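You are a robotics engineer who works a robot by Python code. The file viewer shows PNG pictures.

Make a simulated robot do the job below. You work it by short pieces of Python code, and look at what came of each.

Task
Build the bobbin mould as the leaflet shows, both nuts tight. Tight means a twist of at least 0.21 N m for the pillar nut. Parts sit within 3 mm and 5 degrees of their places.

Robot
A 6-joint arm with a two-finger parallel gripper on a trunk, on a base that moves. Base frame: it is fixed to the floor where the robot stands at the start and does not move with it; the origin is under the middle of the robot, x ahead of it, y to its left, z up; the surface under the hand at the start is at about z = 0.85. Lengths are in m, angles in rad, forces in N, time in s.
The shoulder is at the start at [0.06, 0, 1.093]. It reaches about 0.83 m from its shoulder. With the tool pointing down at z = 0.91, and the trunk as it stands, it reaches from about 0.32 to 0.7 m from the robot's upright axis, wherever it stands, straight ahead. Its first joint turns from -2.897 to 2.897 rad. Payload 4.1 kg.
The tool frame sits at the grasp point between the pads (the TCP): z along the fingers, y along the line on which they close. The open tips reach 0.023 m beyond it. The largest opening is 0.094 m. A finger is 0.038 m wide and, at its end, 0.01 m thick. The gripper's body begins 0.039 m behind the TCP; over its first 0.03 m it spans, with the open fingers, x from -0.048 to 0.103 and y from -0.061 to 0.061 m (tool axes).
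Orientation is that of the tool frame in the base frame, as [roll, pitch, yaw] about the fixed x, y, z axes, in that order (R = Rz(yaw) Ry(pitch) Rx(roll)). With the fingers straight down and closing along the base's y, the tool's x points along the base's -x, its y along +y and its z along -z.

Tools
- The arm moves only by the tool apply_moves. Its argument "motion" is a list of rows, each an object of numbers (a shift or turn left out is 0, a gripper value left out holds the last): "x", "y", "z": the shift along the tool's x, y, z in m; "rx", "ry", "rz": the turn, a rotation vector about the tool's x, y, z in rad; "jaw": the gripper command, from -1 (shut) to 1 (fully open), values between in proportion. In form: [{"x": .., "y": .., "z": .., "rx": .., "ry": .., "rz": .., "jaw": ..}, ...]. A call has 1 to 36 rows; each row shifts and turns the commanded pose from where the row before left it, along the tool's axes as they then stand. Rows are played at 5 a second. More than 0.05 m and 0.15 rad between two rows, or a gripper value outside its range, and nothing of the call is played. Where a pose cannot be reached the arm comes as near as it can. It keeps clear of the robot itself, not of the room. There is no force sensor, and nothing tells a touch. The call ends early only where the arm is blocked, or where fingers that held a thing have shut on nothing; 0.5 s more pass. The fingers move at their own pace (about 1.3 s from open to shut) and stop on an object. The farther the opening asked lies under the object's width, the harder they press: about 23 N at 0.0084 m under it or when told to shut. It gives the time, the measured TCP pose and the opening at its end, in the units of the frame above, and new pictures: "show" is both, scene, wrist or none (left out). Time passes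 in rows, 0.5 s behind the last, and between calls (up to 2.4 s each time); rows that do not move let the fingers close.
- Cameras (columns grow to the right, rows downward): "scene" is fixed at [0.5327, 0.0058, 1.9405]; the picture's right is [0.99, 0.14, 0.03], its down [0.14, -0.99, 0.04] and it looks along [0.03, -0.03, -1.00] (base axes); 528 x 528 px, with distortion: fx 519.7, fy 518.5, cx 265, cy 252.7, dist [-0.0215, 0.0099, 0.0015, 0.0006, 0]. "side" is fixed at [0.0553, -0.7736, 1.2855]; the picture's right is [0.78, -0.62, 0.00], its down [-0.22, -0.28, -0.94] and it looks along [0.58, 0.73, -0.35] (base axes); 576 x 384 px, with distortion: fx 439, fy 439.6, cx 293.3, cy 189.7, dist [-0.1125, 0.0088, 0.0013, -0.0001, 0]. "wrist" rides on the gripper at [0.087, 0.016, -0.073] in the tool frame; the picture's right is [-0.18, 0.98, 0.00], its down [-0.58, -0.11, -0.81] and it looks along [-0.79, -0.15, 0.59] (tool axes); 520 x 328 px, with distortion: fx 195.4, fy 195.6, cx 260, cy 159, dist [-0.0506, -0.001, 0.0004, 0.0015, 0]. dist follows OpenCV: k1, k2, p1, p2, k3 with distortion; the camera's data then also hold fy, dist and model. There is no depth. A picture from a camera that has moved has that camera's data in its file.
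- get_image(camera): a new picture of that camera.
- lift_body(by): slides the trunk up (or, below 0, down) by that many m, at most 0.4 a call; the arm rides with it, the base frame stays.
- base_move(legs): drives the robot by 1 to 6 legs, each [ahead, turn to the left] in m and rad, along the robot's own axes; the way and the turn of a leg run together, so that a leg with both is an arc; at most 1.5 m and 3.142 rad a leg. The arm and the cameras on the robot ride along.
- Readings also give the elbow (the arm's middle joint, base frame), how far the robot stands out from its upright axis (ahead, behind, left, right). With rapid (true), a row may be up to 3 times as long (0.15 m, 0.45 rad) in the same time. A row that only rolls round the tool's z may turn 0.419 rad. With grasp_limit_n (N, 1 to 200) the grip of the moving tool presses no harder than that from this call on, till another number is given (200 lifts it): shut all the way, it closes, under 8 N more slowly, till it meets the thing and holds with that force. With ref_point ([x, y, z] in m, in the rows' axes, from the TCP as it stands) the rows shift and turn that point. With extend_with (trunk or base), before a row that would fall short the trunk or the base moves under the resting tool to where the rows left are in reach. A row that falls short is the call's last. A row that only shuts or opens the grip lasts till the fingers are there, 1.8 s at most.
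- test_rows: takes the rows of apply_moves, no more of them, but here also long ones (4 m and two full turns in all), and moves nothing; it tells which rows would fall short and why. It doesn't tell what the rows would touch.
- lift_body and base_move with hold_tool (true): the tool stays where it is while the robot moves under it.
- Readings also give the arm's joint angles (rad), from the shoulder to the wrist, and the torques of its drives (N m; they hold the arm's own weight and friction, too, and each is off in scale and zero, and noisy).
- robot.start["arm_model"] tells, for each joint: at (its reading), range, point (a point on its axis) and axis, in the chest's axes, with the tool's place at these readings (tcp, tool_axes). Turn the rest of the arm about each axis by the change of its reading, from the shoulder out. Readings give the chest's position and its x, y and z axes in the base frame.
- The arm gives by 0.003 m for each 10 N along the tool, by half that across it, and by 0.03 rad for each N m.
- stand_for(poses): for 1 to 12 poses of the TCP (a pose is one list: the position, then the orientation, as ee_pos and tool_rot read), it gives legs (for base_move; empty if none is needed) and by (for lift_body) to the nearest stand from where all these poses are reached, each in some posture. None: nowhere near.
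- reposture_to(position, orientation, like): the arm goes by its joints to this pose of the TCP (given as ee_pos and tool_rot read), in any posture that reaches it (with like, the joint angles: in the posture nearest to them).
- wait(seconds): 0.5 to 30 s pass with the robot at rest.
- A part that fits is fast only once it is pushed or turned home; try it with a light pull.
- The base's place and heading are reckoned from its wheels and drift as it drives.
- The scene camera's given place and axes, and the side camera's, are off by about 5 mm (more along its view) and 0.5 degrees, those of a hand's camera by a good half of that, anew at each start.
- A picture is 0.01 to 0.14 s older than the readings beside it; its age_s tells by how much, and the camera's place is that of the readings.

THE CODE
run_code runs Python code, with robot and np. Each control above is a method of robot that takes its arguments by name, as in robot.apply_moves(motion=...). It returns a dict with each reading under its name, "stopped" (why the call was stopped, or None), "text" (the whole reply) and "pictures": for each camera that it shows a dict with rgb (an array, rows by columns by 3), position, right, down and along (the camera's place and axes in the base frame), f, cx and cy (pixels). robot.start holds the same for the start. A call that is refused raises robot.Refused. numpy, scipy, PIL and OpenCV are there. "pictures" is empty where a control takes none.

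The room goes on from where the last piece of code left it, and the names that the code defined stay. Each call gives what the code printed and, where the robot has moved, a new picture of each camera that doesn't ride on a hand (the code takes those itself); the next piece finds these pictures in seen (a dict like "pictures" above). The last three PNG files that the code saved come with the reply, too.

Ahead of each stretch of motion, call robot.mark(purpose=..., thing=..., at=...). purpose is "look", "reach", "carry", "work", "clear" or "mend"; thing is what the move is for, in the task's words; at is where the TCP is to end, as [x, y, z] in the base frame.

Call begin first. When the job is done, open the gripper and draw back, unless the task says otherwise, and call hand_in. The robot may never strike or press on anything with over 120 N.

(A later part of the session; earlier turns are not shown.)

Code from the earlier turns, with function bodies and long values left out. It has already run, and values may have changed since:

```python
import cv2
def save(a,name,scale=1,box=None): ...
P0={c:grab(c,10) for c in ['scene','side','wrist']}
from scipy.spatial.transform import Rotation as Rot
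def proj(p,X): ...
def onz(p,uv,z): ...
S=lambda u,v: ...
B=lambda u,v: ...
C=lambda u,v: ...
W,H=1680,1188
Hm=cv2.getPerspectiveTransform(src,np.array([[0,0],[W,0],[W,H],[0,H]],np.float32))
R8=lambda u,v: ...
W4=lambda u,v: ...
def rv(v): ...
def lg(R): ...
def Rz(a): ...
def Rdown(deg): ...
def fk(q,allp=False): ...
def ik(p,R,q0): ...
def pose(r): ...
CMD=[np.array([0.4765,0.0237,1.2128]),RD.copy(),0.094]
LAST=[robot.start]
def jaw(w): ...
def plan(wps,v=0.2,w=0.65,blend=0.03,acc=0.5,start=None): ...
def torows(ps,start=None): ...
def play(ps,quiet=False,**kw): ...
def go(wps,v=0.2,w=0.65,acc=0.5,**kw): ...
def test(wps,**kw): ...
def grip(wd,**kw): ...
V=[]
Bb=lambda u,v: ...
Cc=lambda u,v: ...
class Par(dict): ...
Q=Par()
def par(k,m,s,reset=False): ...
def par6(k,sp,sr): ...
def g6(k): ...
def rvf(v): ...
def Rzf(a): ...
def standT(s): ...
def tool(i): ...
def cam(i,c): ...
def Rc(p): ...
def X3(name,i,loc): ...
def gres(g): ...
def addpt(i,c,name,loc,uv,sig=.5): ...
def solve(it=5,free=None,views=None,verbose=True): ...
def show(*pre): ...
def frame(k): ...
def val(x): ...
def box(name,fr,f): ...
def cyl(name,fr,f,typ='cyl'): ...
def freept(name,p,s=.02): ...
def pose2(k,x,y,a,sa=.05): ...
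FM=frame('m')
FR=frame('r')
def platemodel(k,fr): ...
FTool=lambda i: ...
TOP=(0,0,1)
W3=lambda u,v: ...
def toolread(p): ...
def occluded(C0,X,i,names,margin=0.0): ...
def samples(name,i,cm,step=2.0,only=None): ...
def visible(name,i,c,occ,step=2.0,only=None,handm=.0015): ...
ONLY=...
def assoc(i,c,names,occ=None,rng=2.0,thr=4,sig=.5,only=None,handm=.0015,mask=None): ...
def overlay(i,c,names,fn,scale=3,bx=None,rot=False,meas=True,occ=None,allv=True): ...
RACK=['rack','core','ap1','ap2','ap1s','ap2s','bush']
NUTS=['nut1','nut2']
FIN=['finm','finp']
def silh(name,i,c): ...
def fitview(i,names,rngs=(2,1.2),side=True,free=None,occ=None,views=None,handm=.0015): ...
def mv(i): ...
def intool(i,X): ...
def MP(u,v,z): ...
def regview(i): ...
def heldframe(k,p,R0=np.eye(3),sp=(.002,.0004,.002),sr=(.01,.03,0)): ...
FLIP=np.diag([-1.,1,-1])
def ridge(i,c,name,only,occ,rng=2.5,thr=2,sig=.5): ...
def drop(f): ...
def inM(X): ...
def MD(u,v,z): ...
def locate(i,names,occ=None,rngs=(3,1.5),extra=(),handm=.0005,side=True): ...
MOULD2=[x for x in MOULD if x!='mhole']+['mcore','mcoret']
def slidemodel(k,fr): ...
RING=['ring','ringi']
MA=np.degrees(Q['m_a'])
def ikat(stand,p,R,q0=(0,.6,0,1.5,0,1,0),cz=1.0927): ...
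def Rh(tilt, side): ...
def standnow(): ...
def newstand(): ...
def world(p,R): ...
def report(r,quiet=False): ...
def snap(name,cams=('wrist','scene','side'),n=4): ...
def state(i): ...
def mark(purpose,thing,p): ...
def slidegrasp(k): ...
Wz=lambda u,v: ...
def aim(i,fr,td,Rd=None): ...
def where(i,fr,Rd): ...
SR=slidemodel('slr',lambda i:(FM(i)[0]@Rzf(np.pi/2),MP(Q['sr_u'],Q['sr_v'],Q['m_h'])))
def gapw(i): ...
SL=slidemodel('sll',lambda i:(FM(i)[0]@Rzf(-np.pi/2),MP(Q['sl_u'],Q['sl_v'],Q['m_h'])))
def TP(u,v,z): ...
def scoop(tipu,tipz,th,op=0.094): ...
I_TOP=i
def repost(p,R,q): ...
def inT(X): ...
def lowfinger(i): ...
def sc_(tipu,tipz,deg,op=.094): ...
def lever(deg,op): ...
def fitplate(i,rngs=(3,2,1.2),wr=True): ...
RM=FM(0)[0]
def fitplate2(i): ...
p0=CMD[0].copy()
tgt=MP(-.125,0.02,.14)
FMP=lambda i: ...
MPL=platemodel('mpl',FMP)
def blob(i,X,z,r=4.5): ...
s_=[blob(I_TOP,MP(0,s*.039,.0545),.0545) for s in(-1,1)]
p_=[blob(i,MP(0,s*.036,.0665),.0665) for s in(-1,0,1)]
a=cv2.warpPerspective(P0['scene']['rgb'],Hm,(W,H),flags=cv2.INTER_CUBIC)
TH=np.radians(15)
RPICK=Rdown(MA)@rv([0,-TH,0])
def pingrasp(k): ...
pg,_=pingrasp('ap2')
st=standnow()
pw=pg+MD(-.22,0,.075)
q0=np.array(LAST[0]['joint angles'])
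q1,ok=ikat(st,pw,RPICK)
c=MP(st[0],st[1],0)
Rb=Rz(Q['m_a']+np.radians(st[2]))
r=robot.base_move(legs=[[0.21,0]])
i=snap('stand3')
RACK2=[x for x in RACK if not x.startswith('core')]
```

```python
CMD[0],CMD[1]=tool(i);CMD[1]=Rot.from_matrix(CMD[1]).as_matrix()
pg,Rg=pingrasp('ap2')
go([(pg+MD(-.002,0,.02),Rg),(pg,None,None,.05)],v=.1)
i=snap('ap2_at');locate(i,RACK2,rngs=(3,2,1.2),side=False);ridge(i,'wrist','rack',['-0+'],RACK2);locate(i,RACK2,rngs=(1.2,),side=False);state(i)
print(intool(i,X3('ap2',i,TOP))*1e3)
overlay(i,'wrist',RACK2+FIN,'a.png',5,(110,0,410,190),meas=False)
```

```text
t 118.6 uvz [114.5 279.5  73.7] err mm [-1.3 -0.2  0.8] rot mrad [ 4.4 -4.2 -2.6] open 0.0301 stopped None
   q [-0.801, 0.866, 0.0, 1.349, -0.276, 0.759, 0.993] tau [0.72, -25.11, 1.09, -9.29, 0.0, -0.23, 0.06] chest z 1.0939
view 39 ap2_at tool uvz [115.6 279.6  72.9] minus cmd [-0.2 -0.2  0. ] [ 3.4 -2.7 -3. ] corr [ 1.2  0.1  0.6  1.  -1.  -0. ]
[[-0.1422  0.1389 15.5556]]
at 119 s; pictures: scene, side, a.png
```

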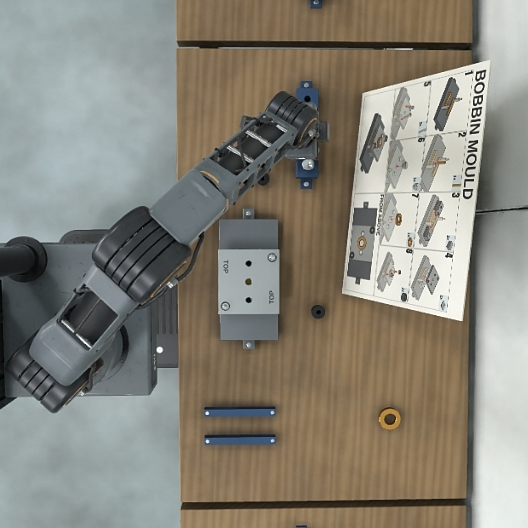

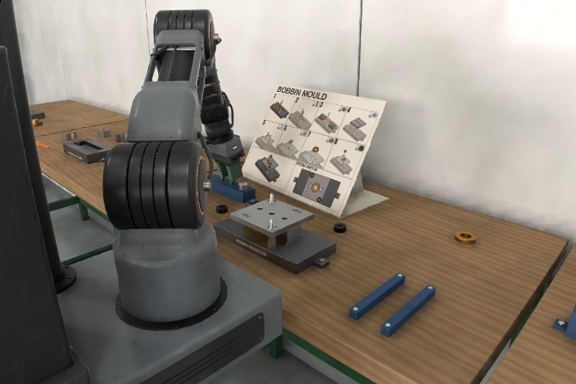

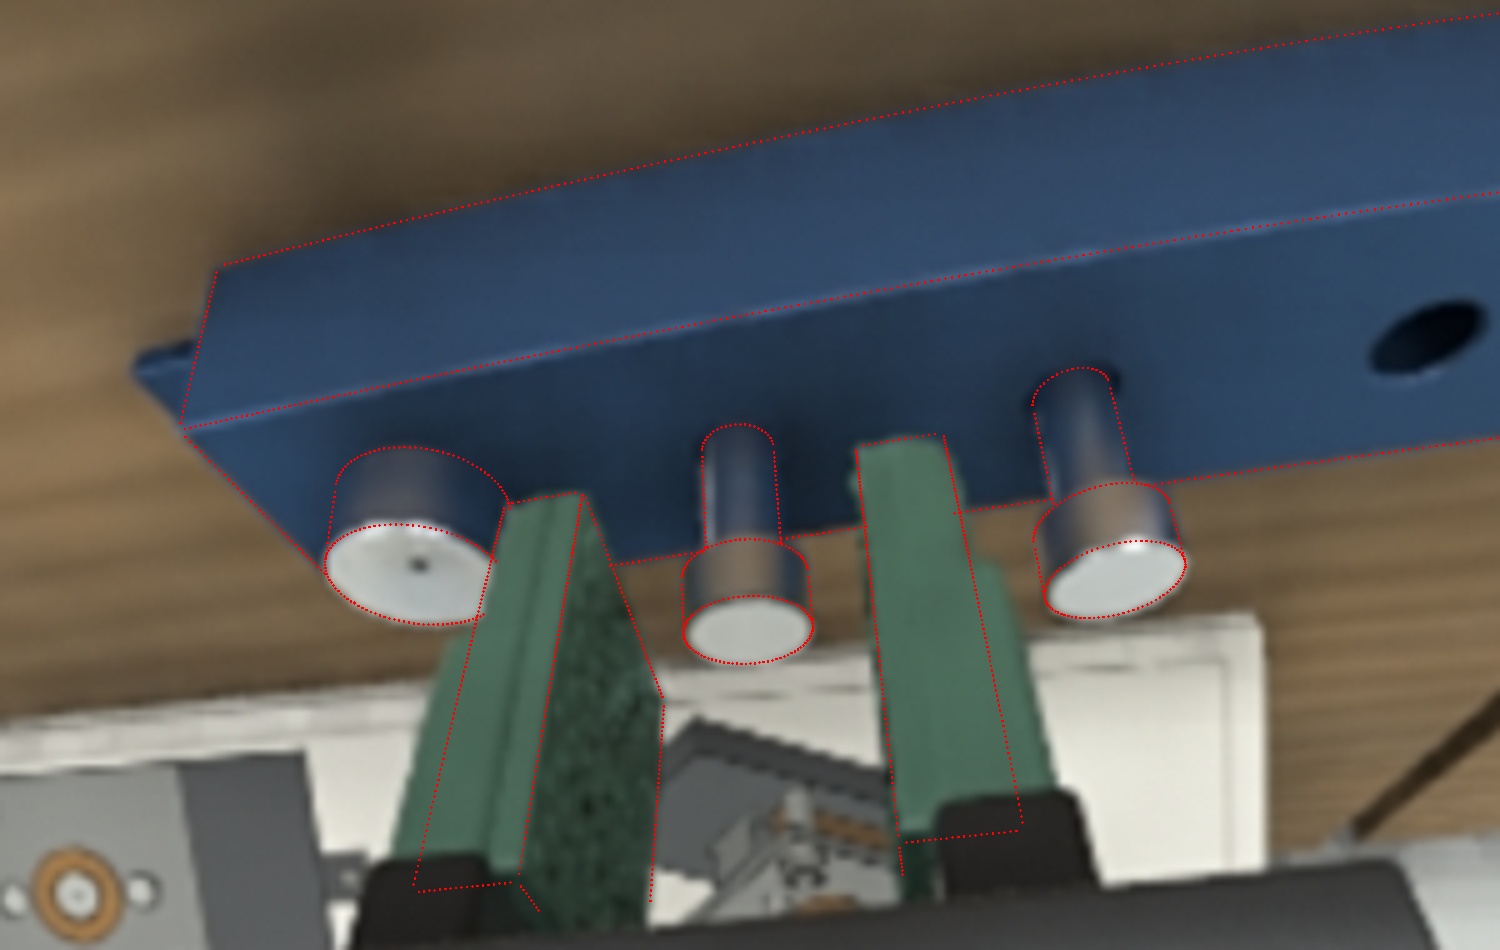

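```python
ptop=intool(i,X3('ap2',i,TOP))[0]
grip(0.0)
i=snap('ap2_grip')
par('ap_L',.05,.005)
def pinmodel(k,fr):
    cyl(k,fr,lambda i:(0,0,-Q['ap_t'],0,Q['ap_r']));cyl(k+'s',fr,lambda i:(0,0,-Q['ap_L'],-Q['ap_t'],Q['ap_sr']));ONLY[k+'s']=['sil','bot'];return [k,k+'s']
FA=heldframe('ha',(ptop[0],0,ptop[2]),rv([0,TH,0])@FLIP,sp=(.0005,.0003,.0005),sr=(.01,.02,0));HA=pinmodel('hap',FA)
locate(i,['rack','ap1','ap1s','bush','hap'],occ=['rack','ap1','ap1s','bush']+HA,rngs=(2,1.2),extra=('ha_',),side=False,handm=0);show('ha_')
ZT=lambda:Q['mp_z']+Q['tp_t']
def axispt(s,d): return MP(Q['mp_u'],Q['mp_v']+s*(Q['tp_av']-d*np.sin(TH)),ZT()+d*np.cos(TH))
def pinpose(s,d,k):
    R=Rdown(MA-90*s);return axispt(s,d)-R@g6(k+'_')[:3],R
if .013<LAST[0]['opening']<.0175:
    mark('carry','first angle pin',pinpose(1,.010,'ha')[0])
    p0=CMD[0].copy();h=pinpose(1,.066,'ha')
    go([(p0+[0,0,.035],None,None,.06),(p0+MD(-.01,-.02,.07),RPICK@rv([0,.03,.15])),(h[0]+MD(0,.012,.02),h[1]),h+(None,.06)],w=.7)
    i=snap('ap2_hover')
    TOPM=MPL+['base','studn','studf','studtn','studtf','sll','slr']
    overlay(i,'wrist',TOPM+HA+FIN+NUTS,'a.png',4,(60,0,460,220),meas=False)
    overlay(i,'side',TOPM+HA+FIN,'b.png',12,(225,140,325,240),meas=False)
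```

```text
t 119.6 uvz [114.  279.2  73.8] err mm [-1.7 -0.5  0.9] rot mrad [ 4.4 -4.2 -2.6] open 0.0149 stopped None
   q [-0.799, 0.864, 0.0, 1.353, -0.278, 0.757, 0.993] tau [0.74, -25.13, 1.22, -9.22, -0.01, -0.14, 0.07] chest z 1.0927
ha_0=-0.5(0.3), ha_3=3.5(9.1), ha_1=0.4(0.1), ha_4=49.1(11.4), ha_2=15.6(0.3), ha_5=0.0(0.0)
t 123.7 uvz [ -1.4  18.9 146.9] err mm [-0.9 -1.   0.6] rot mrad [ 4.   0.6 -0.2] open 0.0149 stopped None
   q [-0.412, 0.161, 0.0, 2.229, 0.005, 0.752, 1.983] tau [0.93, -13.38, 1.28, -8.08, 0.13, -0.04, 0.0] chest z 1.0927
at 124 s; pictures: scene, side, a.png, b.png
```

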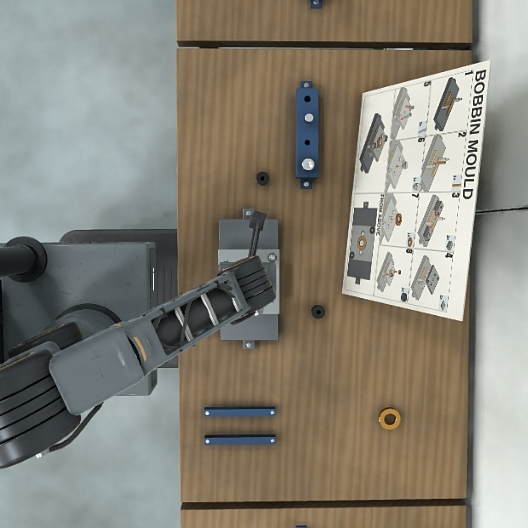

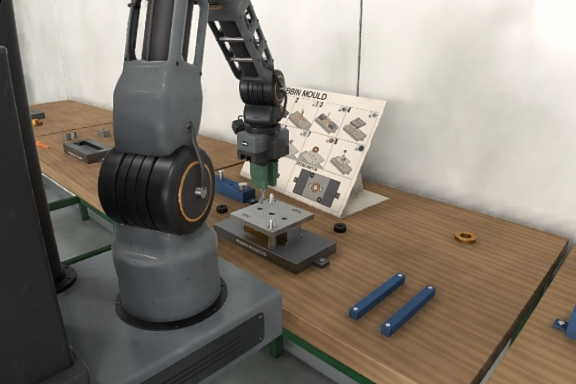

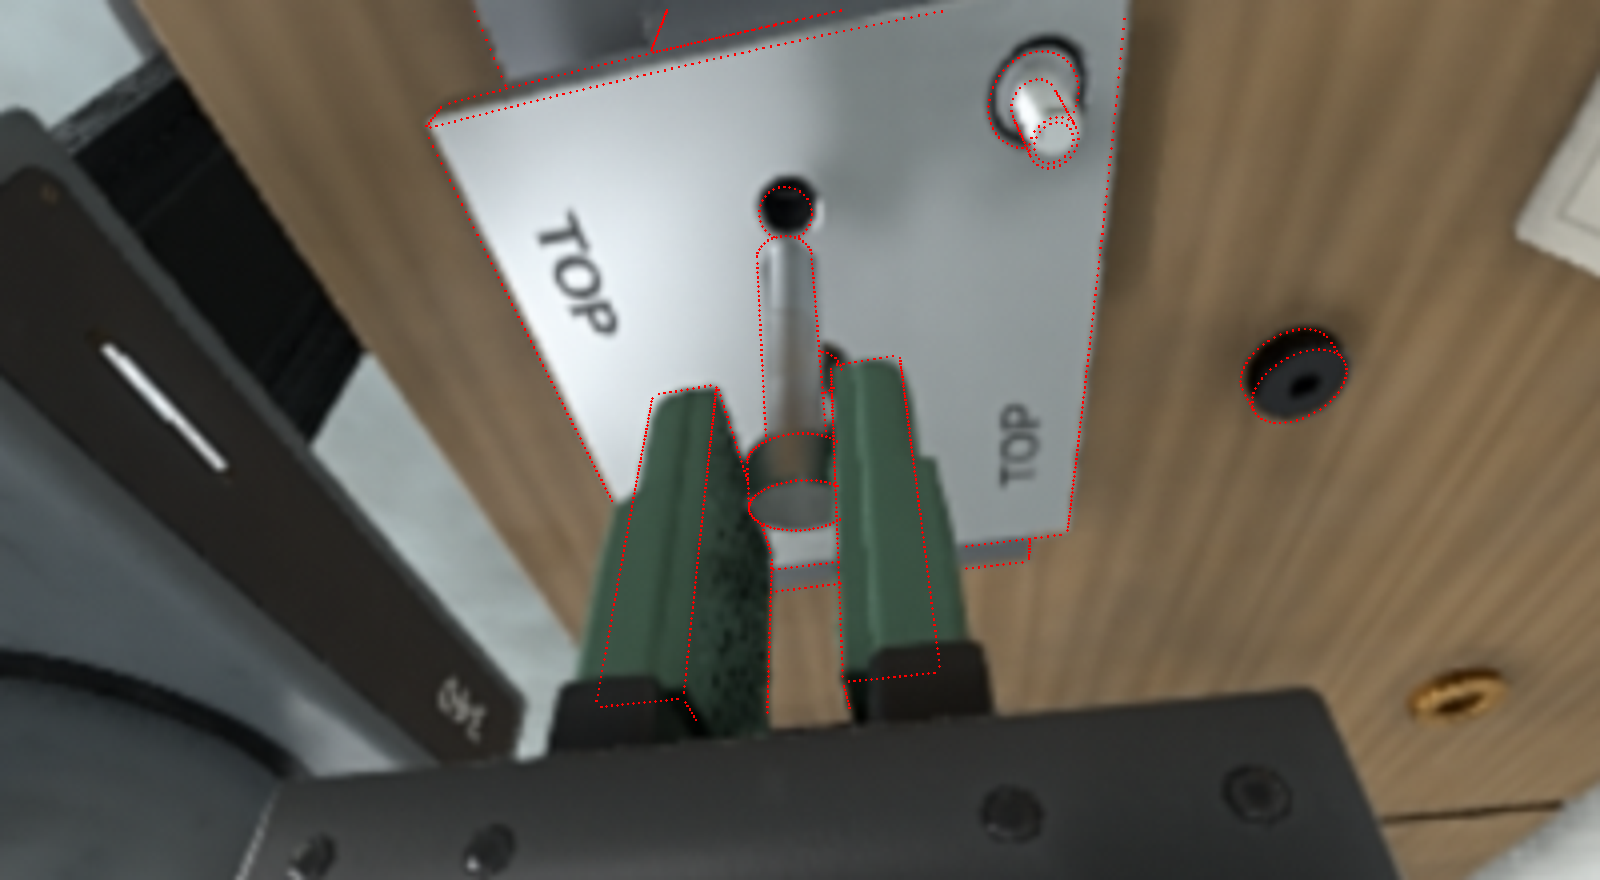

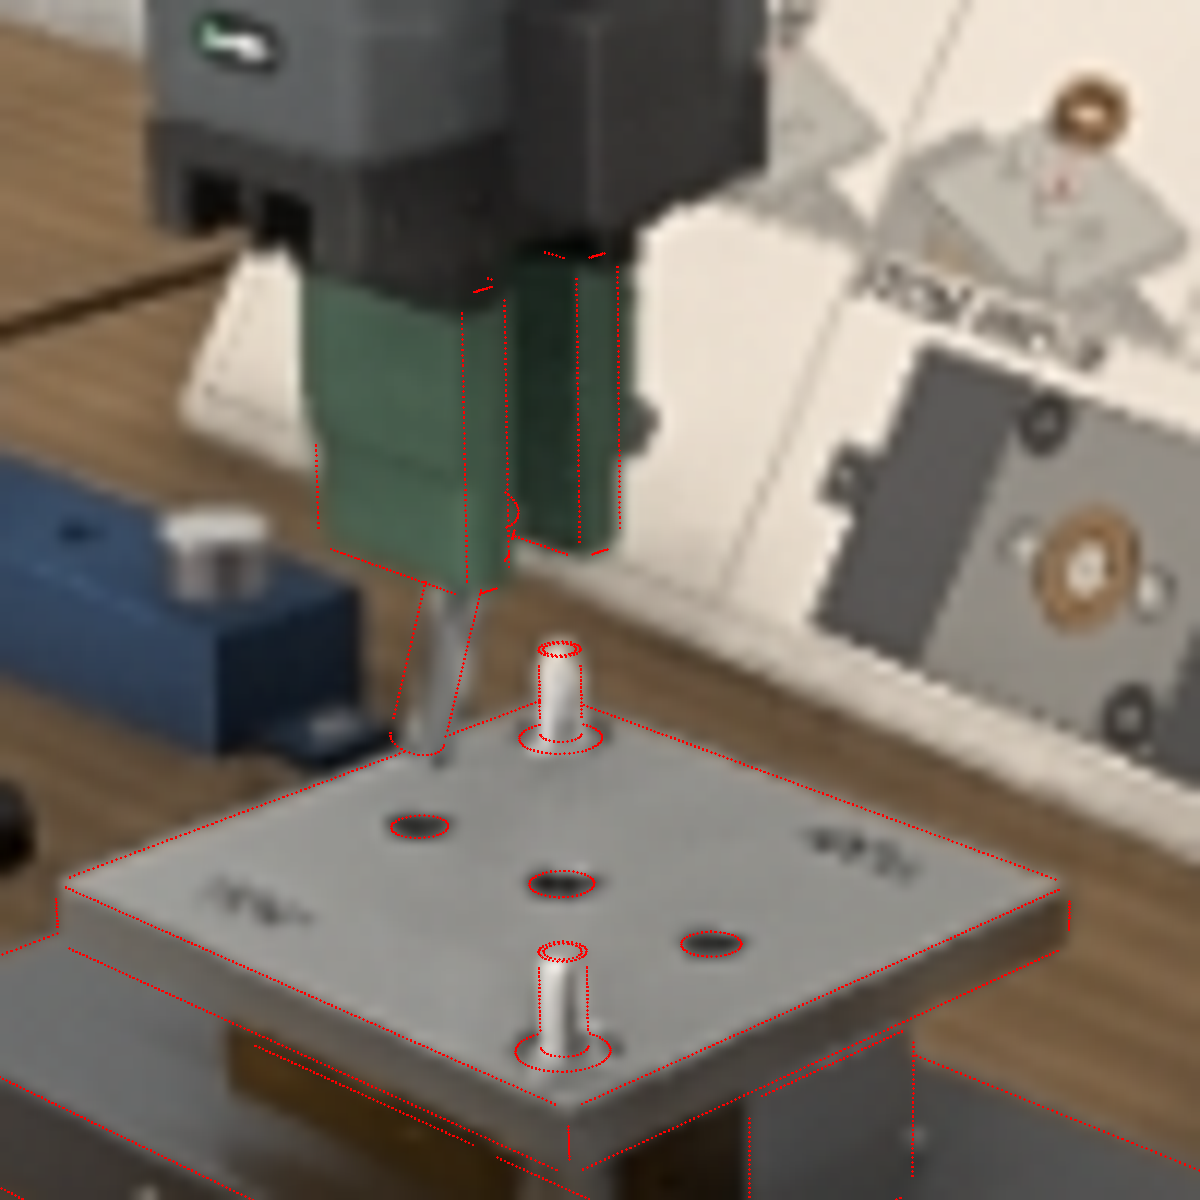

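```python
drop(lambda k:k[2] in HA)
FA=heldframe('ha',(ptop[0],0,ptop[2]),rv([0,TH,0])@FLIP,sp=(.0004,.0003,.0004),sr=(.01,.008,0));Q['ap_L']=.054
par('ma_r',.0056,.0005);par('mc_r',.0064,.0005);par('mh_r',.0088,.0005)
cyl('mplc',FMP,lambda i:(0,0,Q['tp_t'],Q['tp_t'],Q['mc_r']),'circ')
for n,s in (('n',-1),('f',1)):
    cyl('mplh'+n,FMP,lambda i,s=s:(s*Q['m_pu'],s*Q['m_pv'],Q['tp_t'],Q['tp_t'],Q['mh_r']),'circ')
    cyl('mpla'+n,FMP,lambda i,s=s:(0,s*Q['tp_av'],Q['tp_t'],Q['tp_t'],Q['ma_r']),'circ')
drop(lambda k:k[2] in('mplc','mplan','mplaf'))
def loctop(i,held=(),extra=(),others=(),rngs=(3,2,1.2),occ=()):
    held=list(held);names=TOPM+list(others)+held;oc=names+list(occ)
    for rng in rngs:
        assoc(i,'wrist',[n for n in names if n not in('mpl','base','sll','slr')]+FIN,oc,rng=rng,handm=0.0003)
        for n in('mpl','base'): assoc(i,'wrist',[n],oc,rng=rng,only=silh(n,i,'wrist'))
        assoc(i,'side',FIN,oc,rng=1.2,only=['0-+','0++','+0+','-0+'])
        solve(3,views=[i],free=lambda k:k.startswith((f'v{i}_',)+tuple(extra)),verbose=False)
    state(i)
loctop(i,HA,('ha_','ap_L','ma_r','mh_r'),NUTS+RING);show('ha_','ap_','ma_r','mh_r')
def pinerr(i,k,s):
    X=inM(X3(k+'s',i,[(0,0,-1)]))[0];T=inM(X3(k,i,TOP))[0]
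    for nm,x in(('tip',X),('head',T)):
        h=x[2]-ZT();print(nm,'du %.2f dv %.2f h %.1f'%((x[0]-Q['mp_u'])*1e3,(x[1]-Q['mp_v']-s*(Q['tp_av']-h*np.tan(TH)))*1e3,h*1e3))
pinerr(i,'hap',1)
overlay(i,'wrist',TOPM+HA+FIN+NUTS,'a.png',7,(160,0,360,160),meas=False)
overlay(i,'side',TOPM+HA+FIN,'b.png',20,(243,175,293,220),meas=False)
```

```text
view 41 ap2_hover tool uvz [ -0.7  20.5 147.5] minus cmd [-0.2  0.7  1.2] [2.5 3.1 1.4] corr [-0.4 -1.   0.6 -1.1  2.   0.1]
ha_0=0.1(0.2), ha_3=-7.9(3.2), ha_1=0.3(0.1), ha_4=-5.0(7.0), ha_2=15.5(0.3), ha_5=0.0(0.0)
ap_h=58.0(0.2), ap_r=8.0(0.0), ap_t=8.0(2.0), ap_sr=4.8(0.1), ap_L=53.1(0.5)
ma_r=5.5(0.1)
mh_r=8.6(0.1)
tip du -0.14 dv 1.56 h 13.7
head du -0.36 dv 1.69 h 65.0
at 124 s; pictures: a.png, b.png
```

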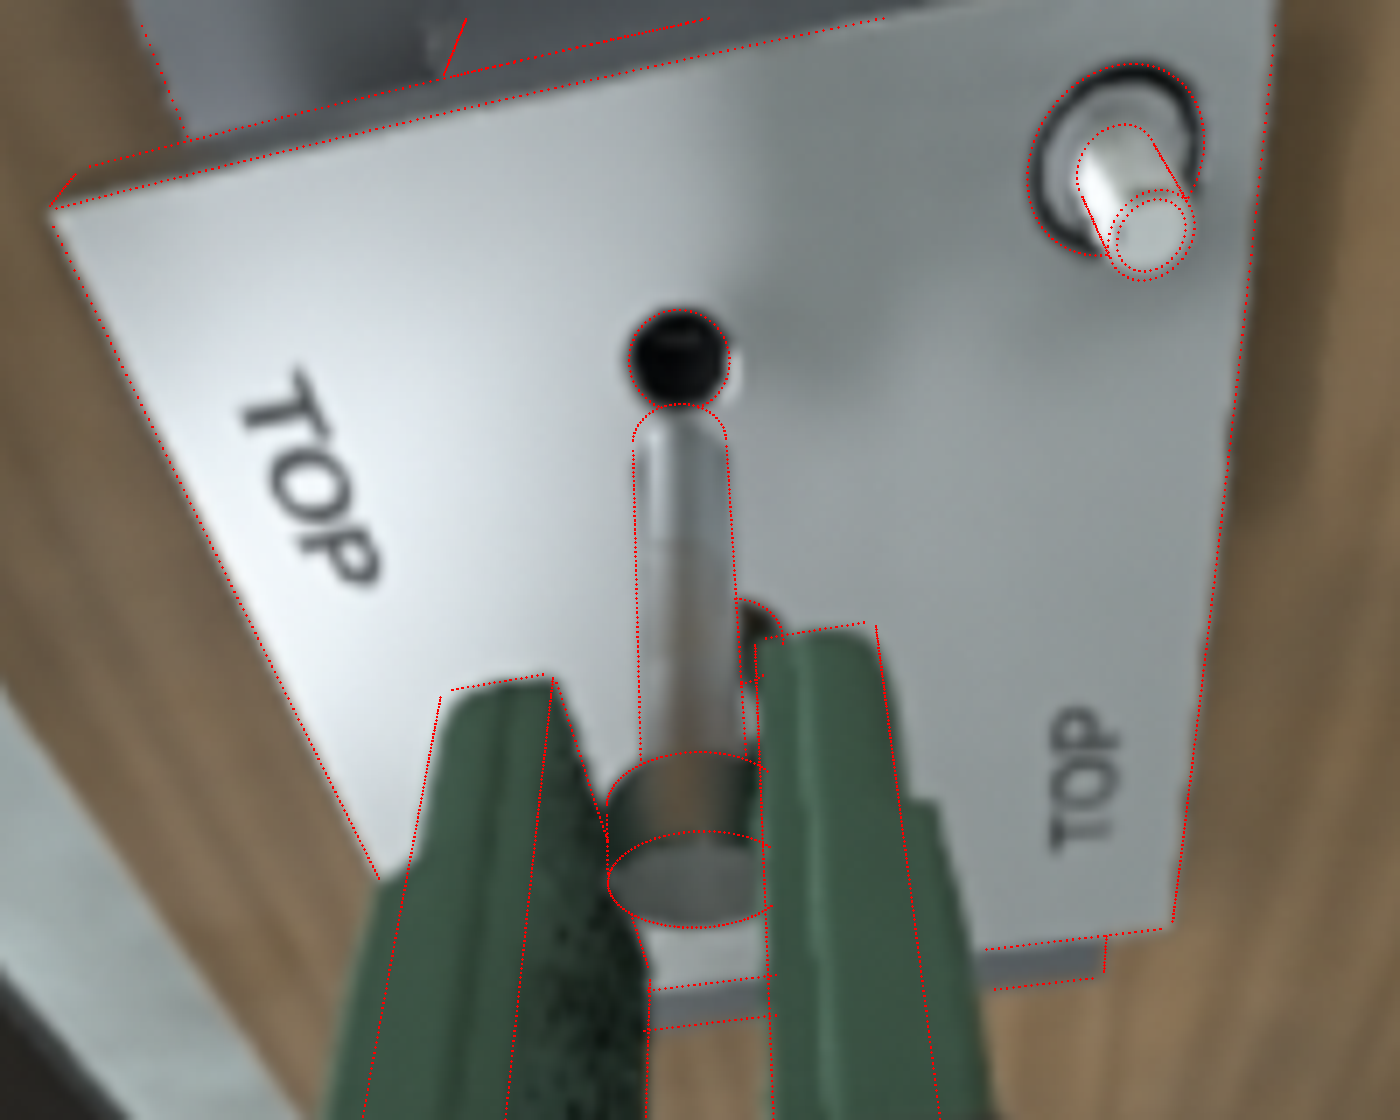

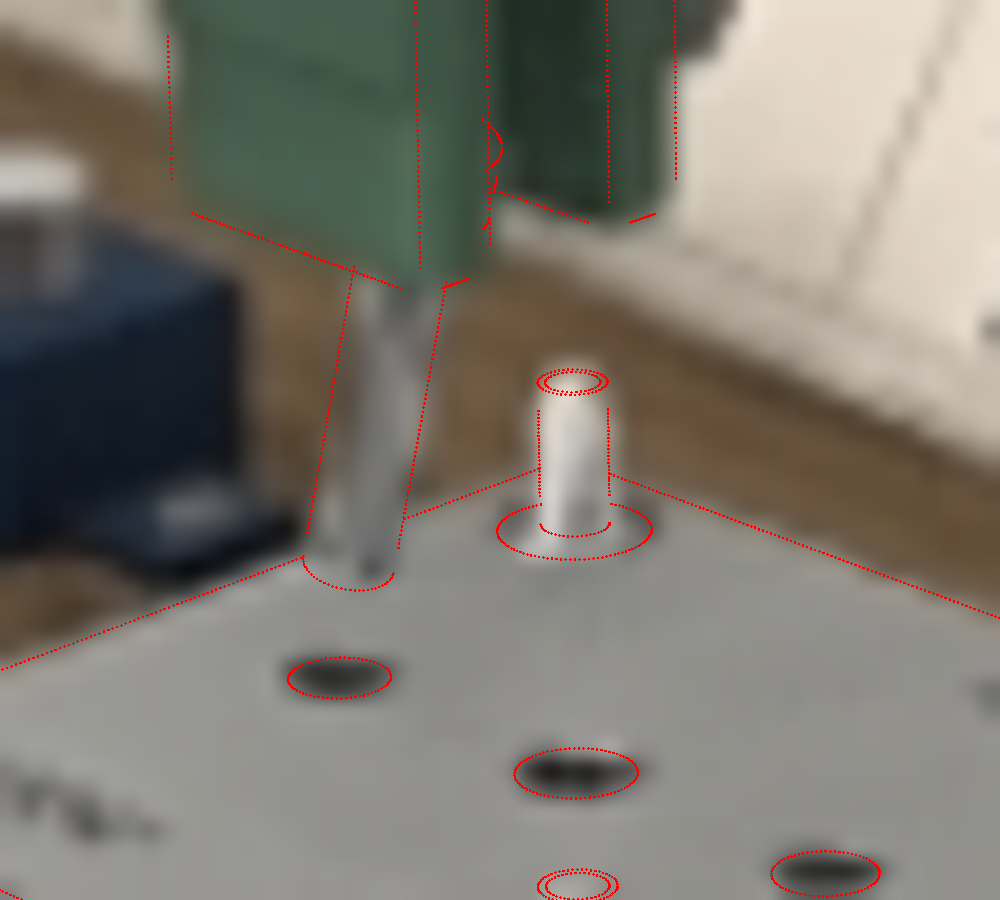

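```python
AX=lambda s:MD(0,s*np.sin(TH),-np.cos(TH))
p0=CMD[0].copy()
go([(p0+MD(.0002,-.0013,0)+AX(1)*.012,)],v=.025,acc=.3)
i=snap('ap2_low');loctop(i,HA,(),NUTS+RING);pinerr(i,'hap',1)
overlay(i,'wrist',TOPM+HA+FIN+NUTS,'a.png',7,(160,0,360,160),meas=False)
overlay(i,'side',TOPM+HA+FIN,'b.png',20,(243,180,293,225),meas=False)
```

```text
t 124.7 uvz [ -1.   21.  136.2] err mm [-0.7 -0.7  1.5] rot mrad [ 4.   0.6 -0.2] open 0.0149 stopped None
   q [-0.415, 0.188, 0.0, 2.236, 0.005, 0.717, 1.986] tau [0.44, -13.75, 1.28, -7.75, 0.18, -0.08, 0.05] chest z 1.0927
view 42 ap2_low tool uvz [ -0.5  22.2 136.2] minus cmd [-0.3  0.5  1.5] [3.  2.7 0.6] corr [-0.1  0.3  1.4 -0.6  1.2 -0.2]
tip du 0.07 dv 0.20 h 2.4
head du -0.19 dv 0.31 h 53.7
at 125 s; pictures: scene, side, a.png, b.png
```

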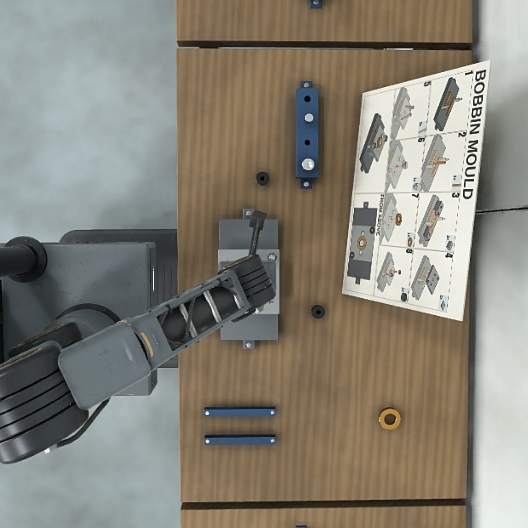

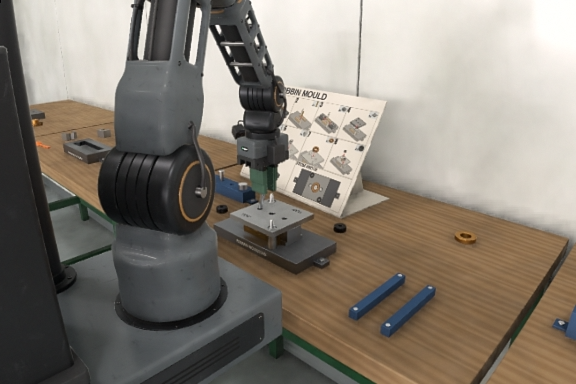

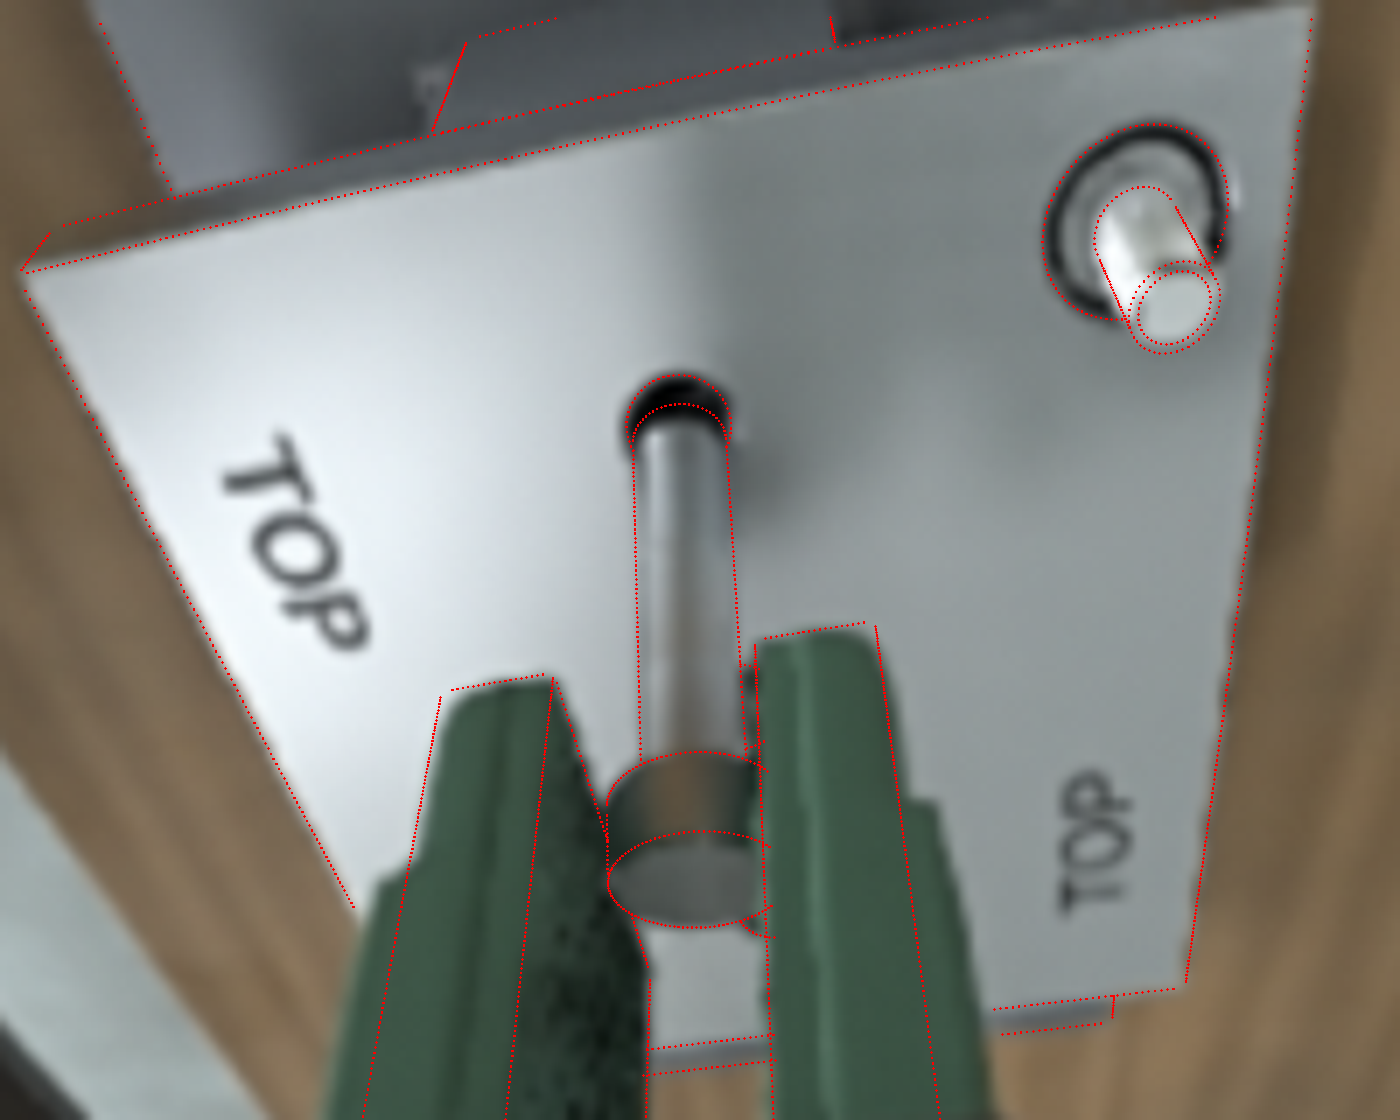

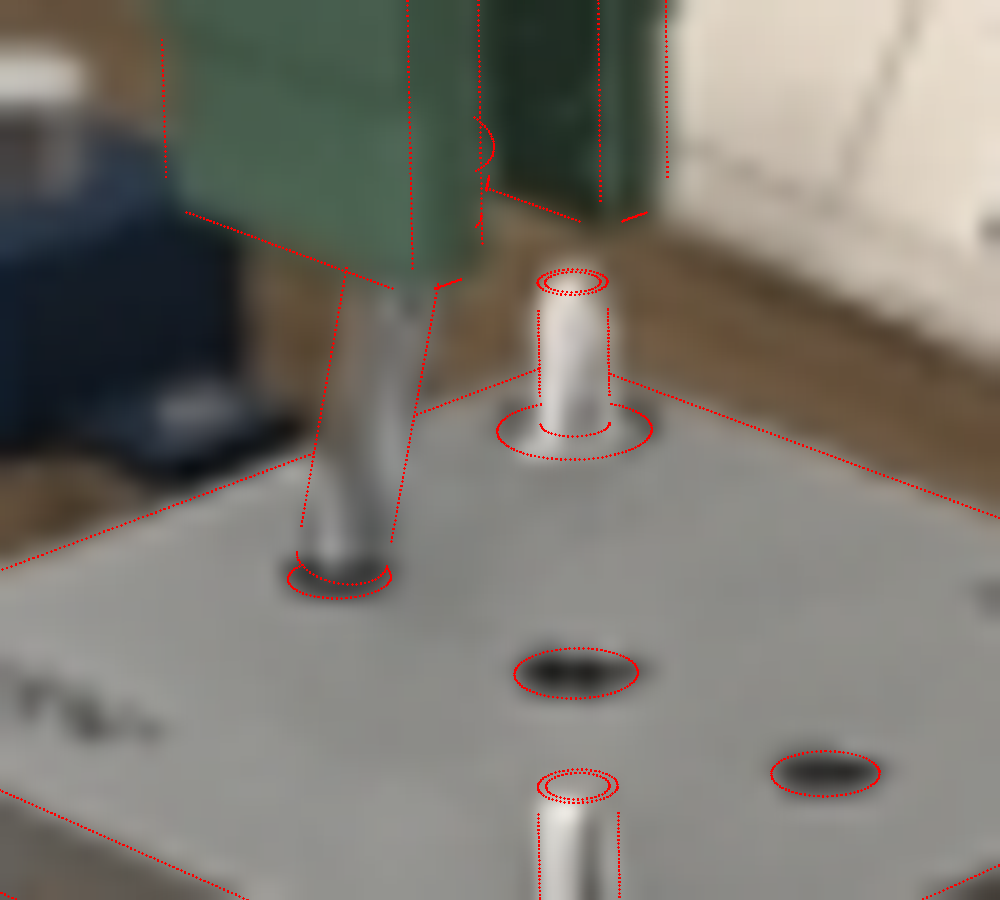

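```python
p0=CMD[0].copy();tau0=np.array(LAST[0]['joint torques'])
go([(p0+AX(1)*.020,)],v=.02,acc=.3)
i=snap('ap2_in1');loctop(i,[],(),NUTS+RING,occ=HA);pinerr(i,'hap',1)
overlay(i,'wrist',TOPM+HA+FIN+NUTS,'a.png',7,(160,0,360,160),meas=False)
dt=np.array(LAST[0]['joint torques'])-tau0
if dt[1]<1.5 and abs(dt[3])<1.5:
    go([(p0+AX(1)*.0465,)],v=.025,acc=.3)
    i=snap('ap2_in2');loctop(i,[],(),NUTS+RING,occ=HA);pinerr(i,'hap',1)
    overlay(i,'wrist',TOPM+HA+FIN+NUTS,'b.png',5,(110,0,410,190),meas=False)
```

```text
t 126.2 uvz [ -1.1  25.7 115.6] err mm [-0.8 -1.2  0.3] rot mrad [ 6.   0.6 -0.2] open 0.0149 stopped None
   q [-0.426, 0.244, 0.0, 2.239, 0.01, 0.658, 1.993] tau [0.63, -13.37, 1.06, -7.3, -0.08, 0.02, 0.06] chest z 1.0927
view 43 ap2_in1 tool uvz [  0.   26.7 116. ] minus cmd [ 0.3 -0.1  0.6] [4.8 3.2 0.6] corr [-0.8  1.   1.  -1.   1.4  0.3]
tip du 0.56 dv -0.53 h -17.8
head du 0.33 dv -0.52 h 33.5
t 127.8 uvz [-1.3 32.  92.9] err mm [-1.  -1.7  3.1] rot mrad [ 2.  -0.6 -0.2] open 0.0149 stopped None
   q [-0.447, 0.311, 0.0, 2.238, 0.003, 0.592, 2.019] tau [0.99, -10.69, 1.1, -4.9, 0.21, -0.09, 0.01] chest z 1.0929
view 44 ap2_in2 tool uvz [-0.5 33.6 93.6] minus cmd [-0.3 -0.1  3.8] [ 3.  -2.3  0.4] corr [-0.5 -1.2 -0.4  0.7 -0.7 -2.4]
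tip du 0.39 dv 0.25 h -40.2
head du -0.13 dv 0.36 h 11.1
at 128 s; pictures: scene, side, a.png, b.png
```

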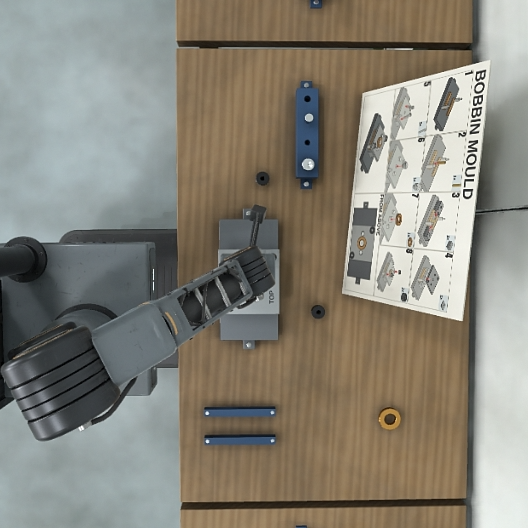

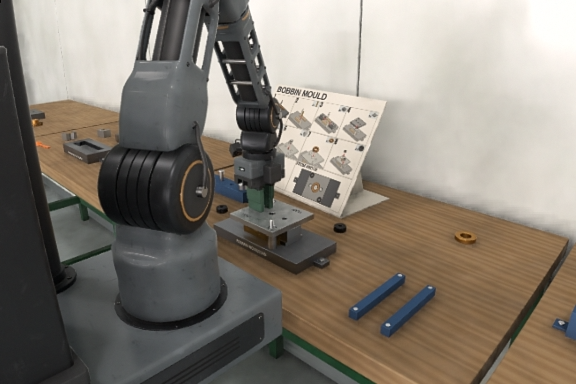

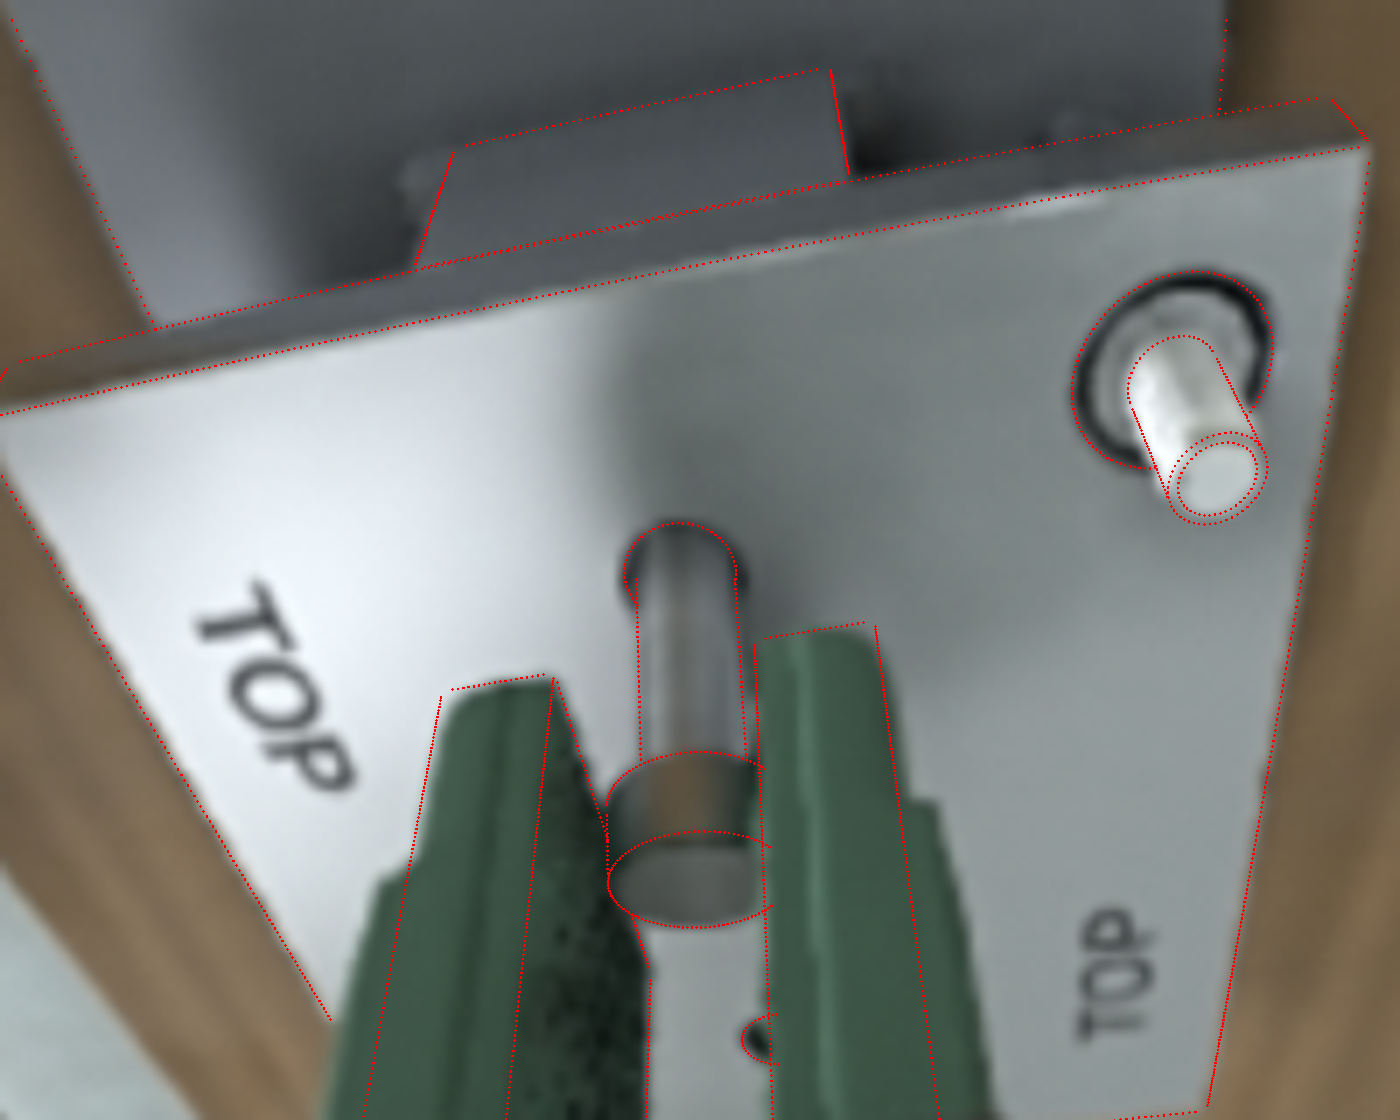

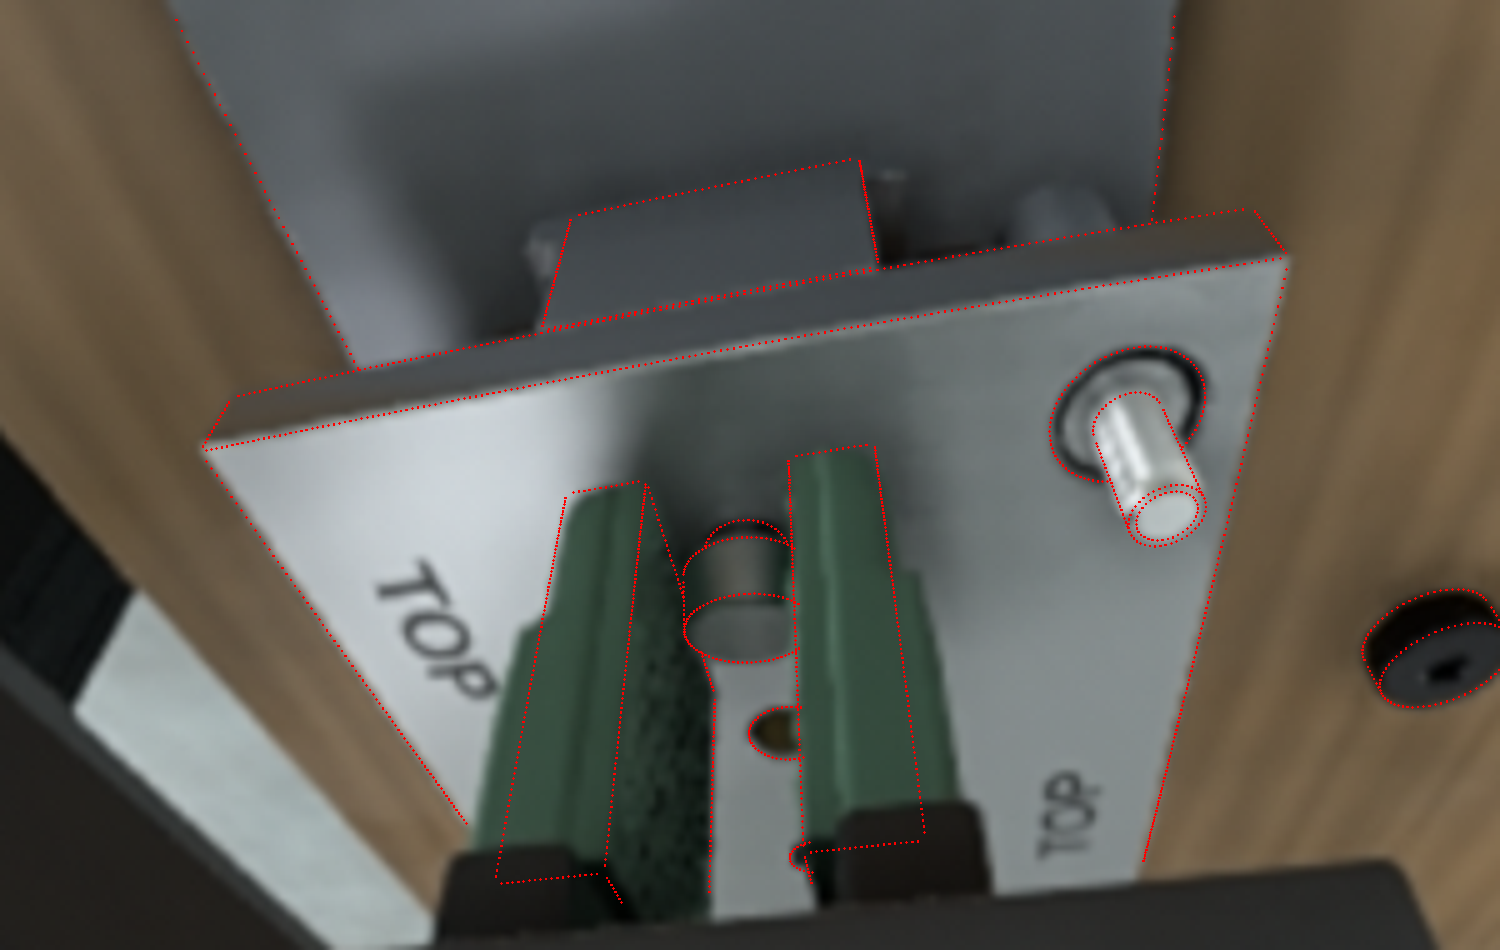

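```python
p0=CMD[0].copy()
mark('work','first angle pin',p0)
go([(p0+AX(1)*.004,)],v=.02,acc=.2)
i=snap('ap2_in3');loctop(i,[],(),NUTS+RING,occ=HA);pinerr(i,'hap',1)
ridge(i,'wrist','mpl',['0++'],TOPM);loctop(i,[],(),NUTS+RING,occ=HA,rngs=(1.2,));pinerr(i,'hap',1)
overlay(i,'wrist',TOPM+HA+FIN+NUTS,'b.png',5,(110,0,410,190),meas=False)
a=V[i]['wrist']['rgb'].astype(float);save(np.clip(a*2,0,255).astype(np.uint8),'a.png',14,(225,80,295,160))
```

```text
t 128.6 uvz [-1.7 34.4 92.6] err mm [-1.5 -0.4  6.7] rot mrad [ 3.  -2.6 -0.2] open 0.0147 stopped None
   q [-0.45, 0.316, 0.0, 2.238, 0.002, 0.585, 2.023] tau [-0.29, -7.78, 1.14, -2.36, 0.48, -0.1, 0.03] chest z 1.0931
view 45 ap2_in3 tool uvz [-0.6 34.4 92. ] minus cmd [-0.3 -0.3  6.1] [ 3.4 -5.   0.8] corr [ 0.5 -0.3  0.   1.2 -0.3 -0.1]
tip du 0.51 dv 0.65 h -41.8
head du -0.14 dv 0.73 h 9.5
view 45 ap2_in3 tool uvz [-0.6 34.7 92. ] minus cmd [-0.4 -0.1  6.1] [ 3.6 -5.6  0.3] corr [ 0.4 -0.1  0.   1.5 -0.9 -0.7]
tip du 0.50 dv 0.88 h -41.8
head du -0.20 dv 0.95 h 9.5
at 129 s; pictures: scene, side, b.png, a.png
```

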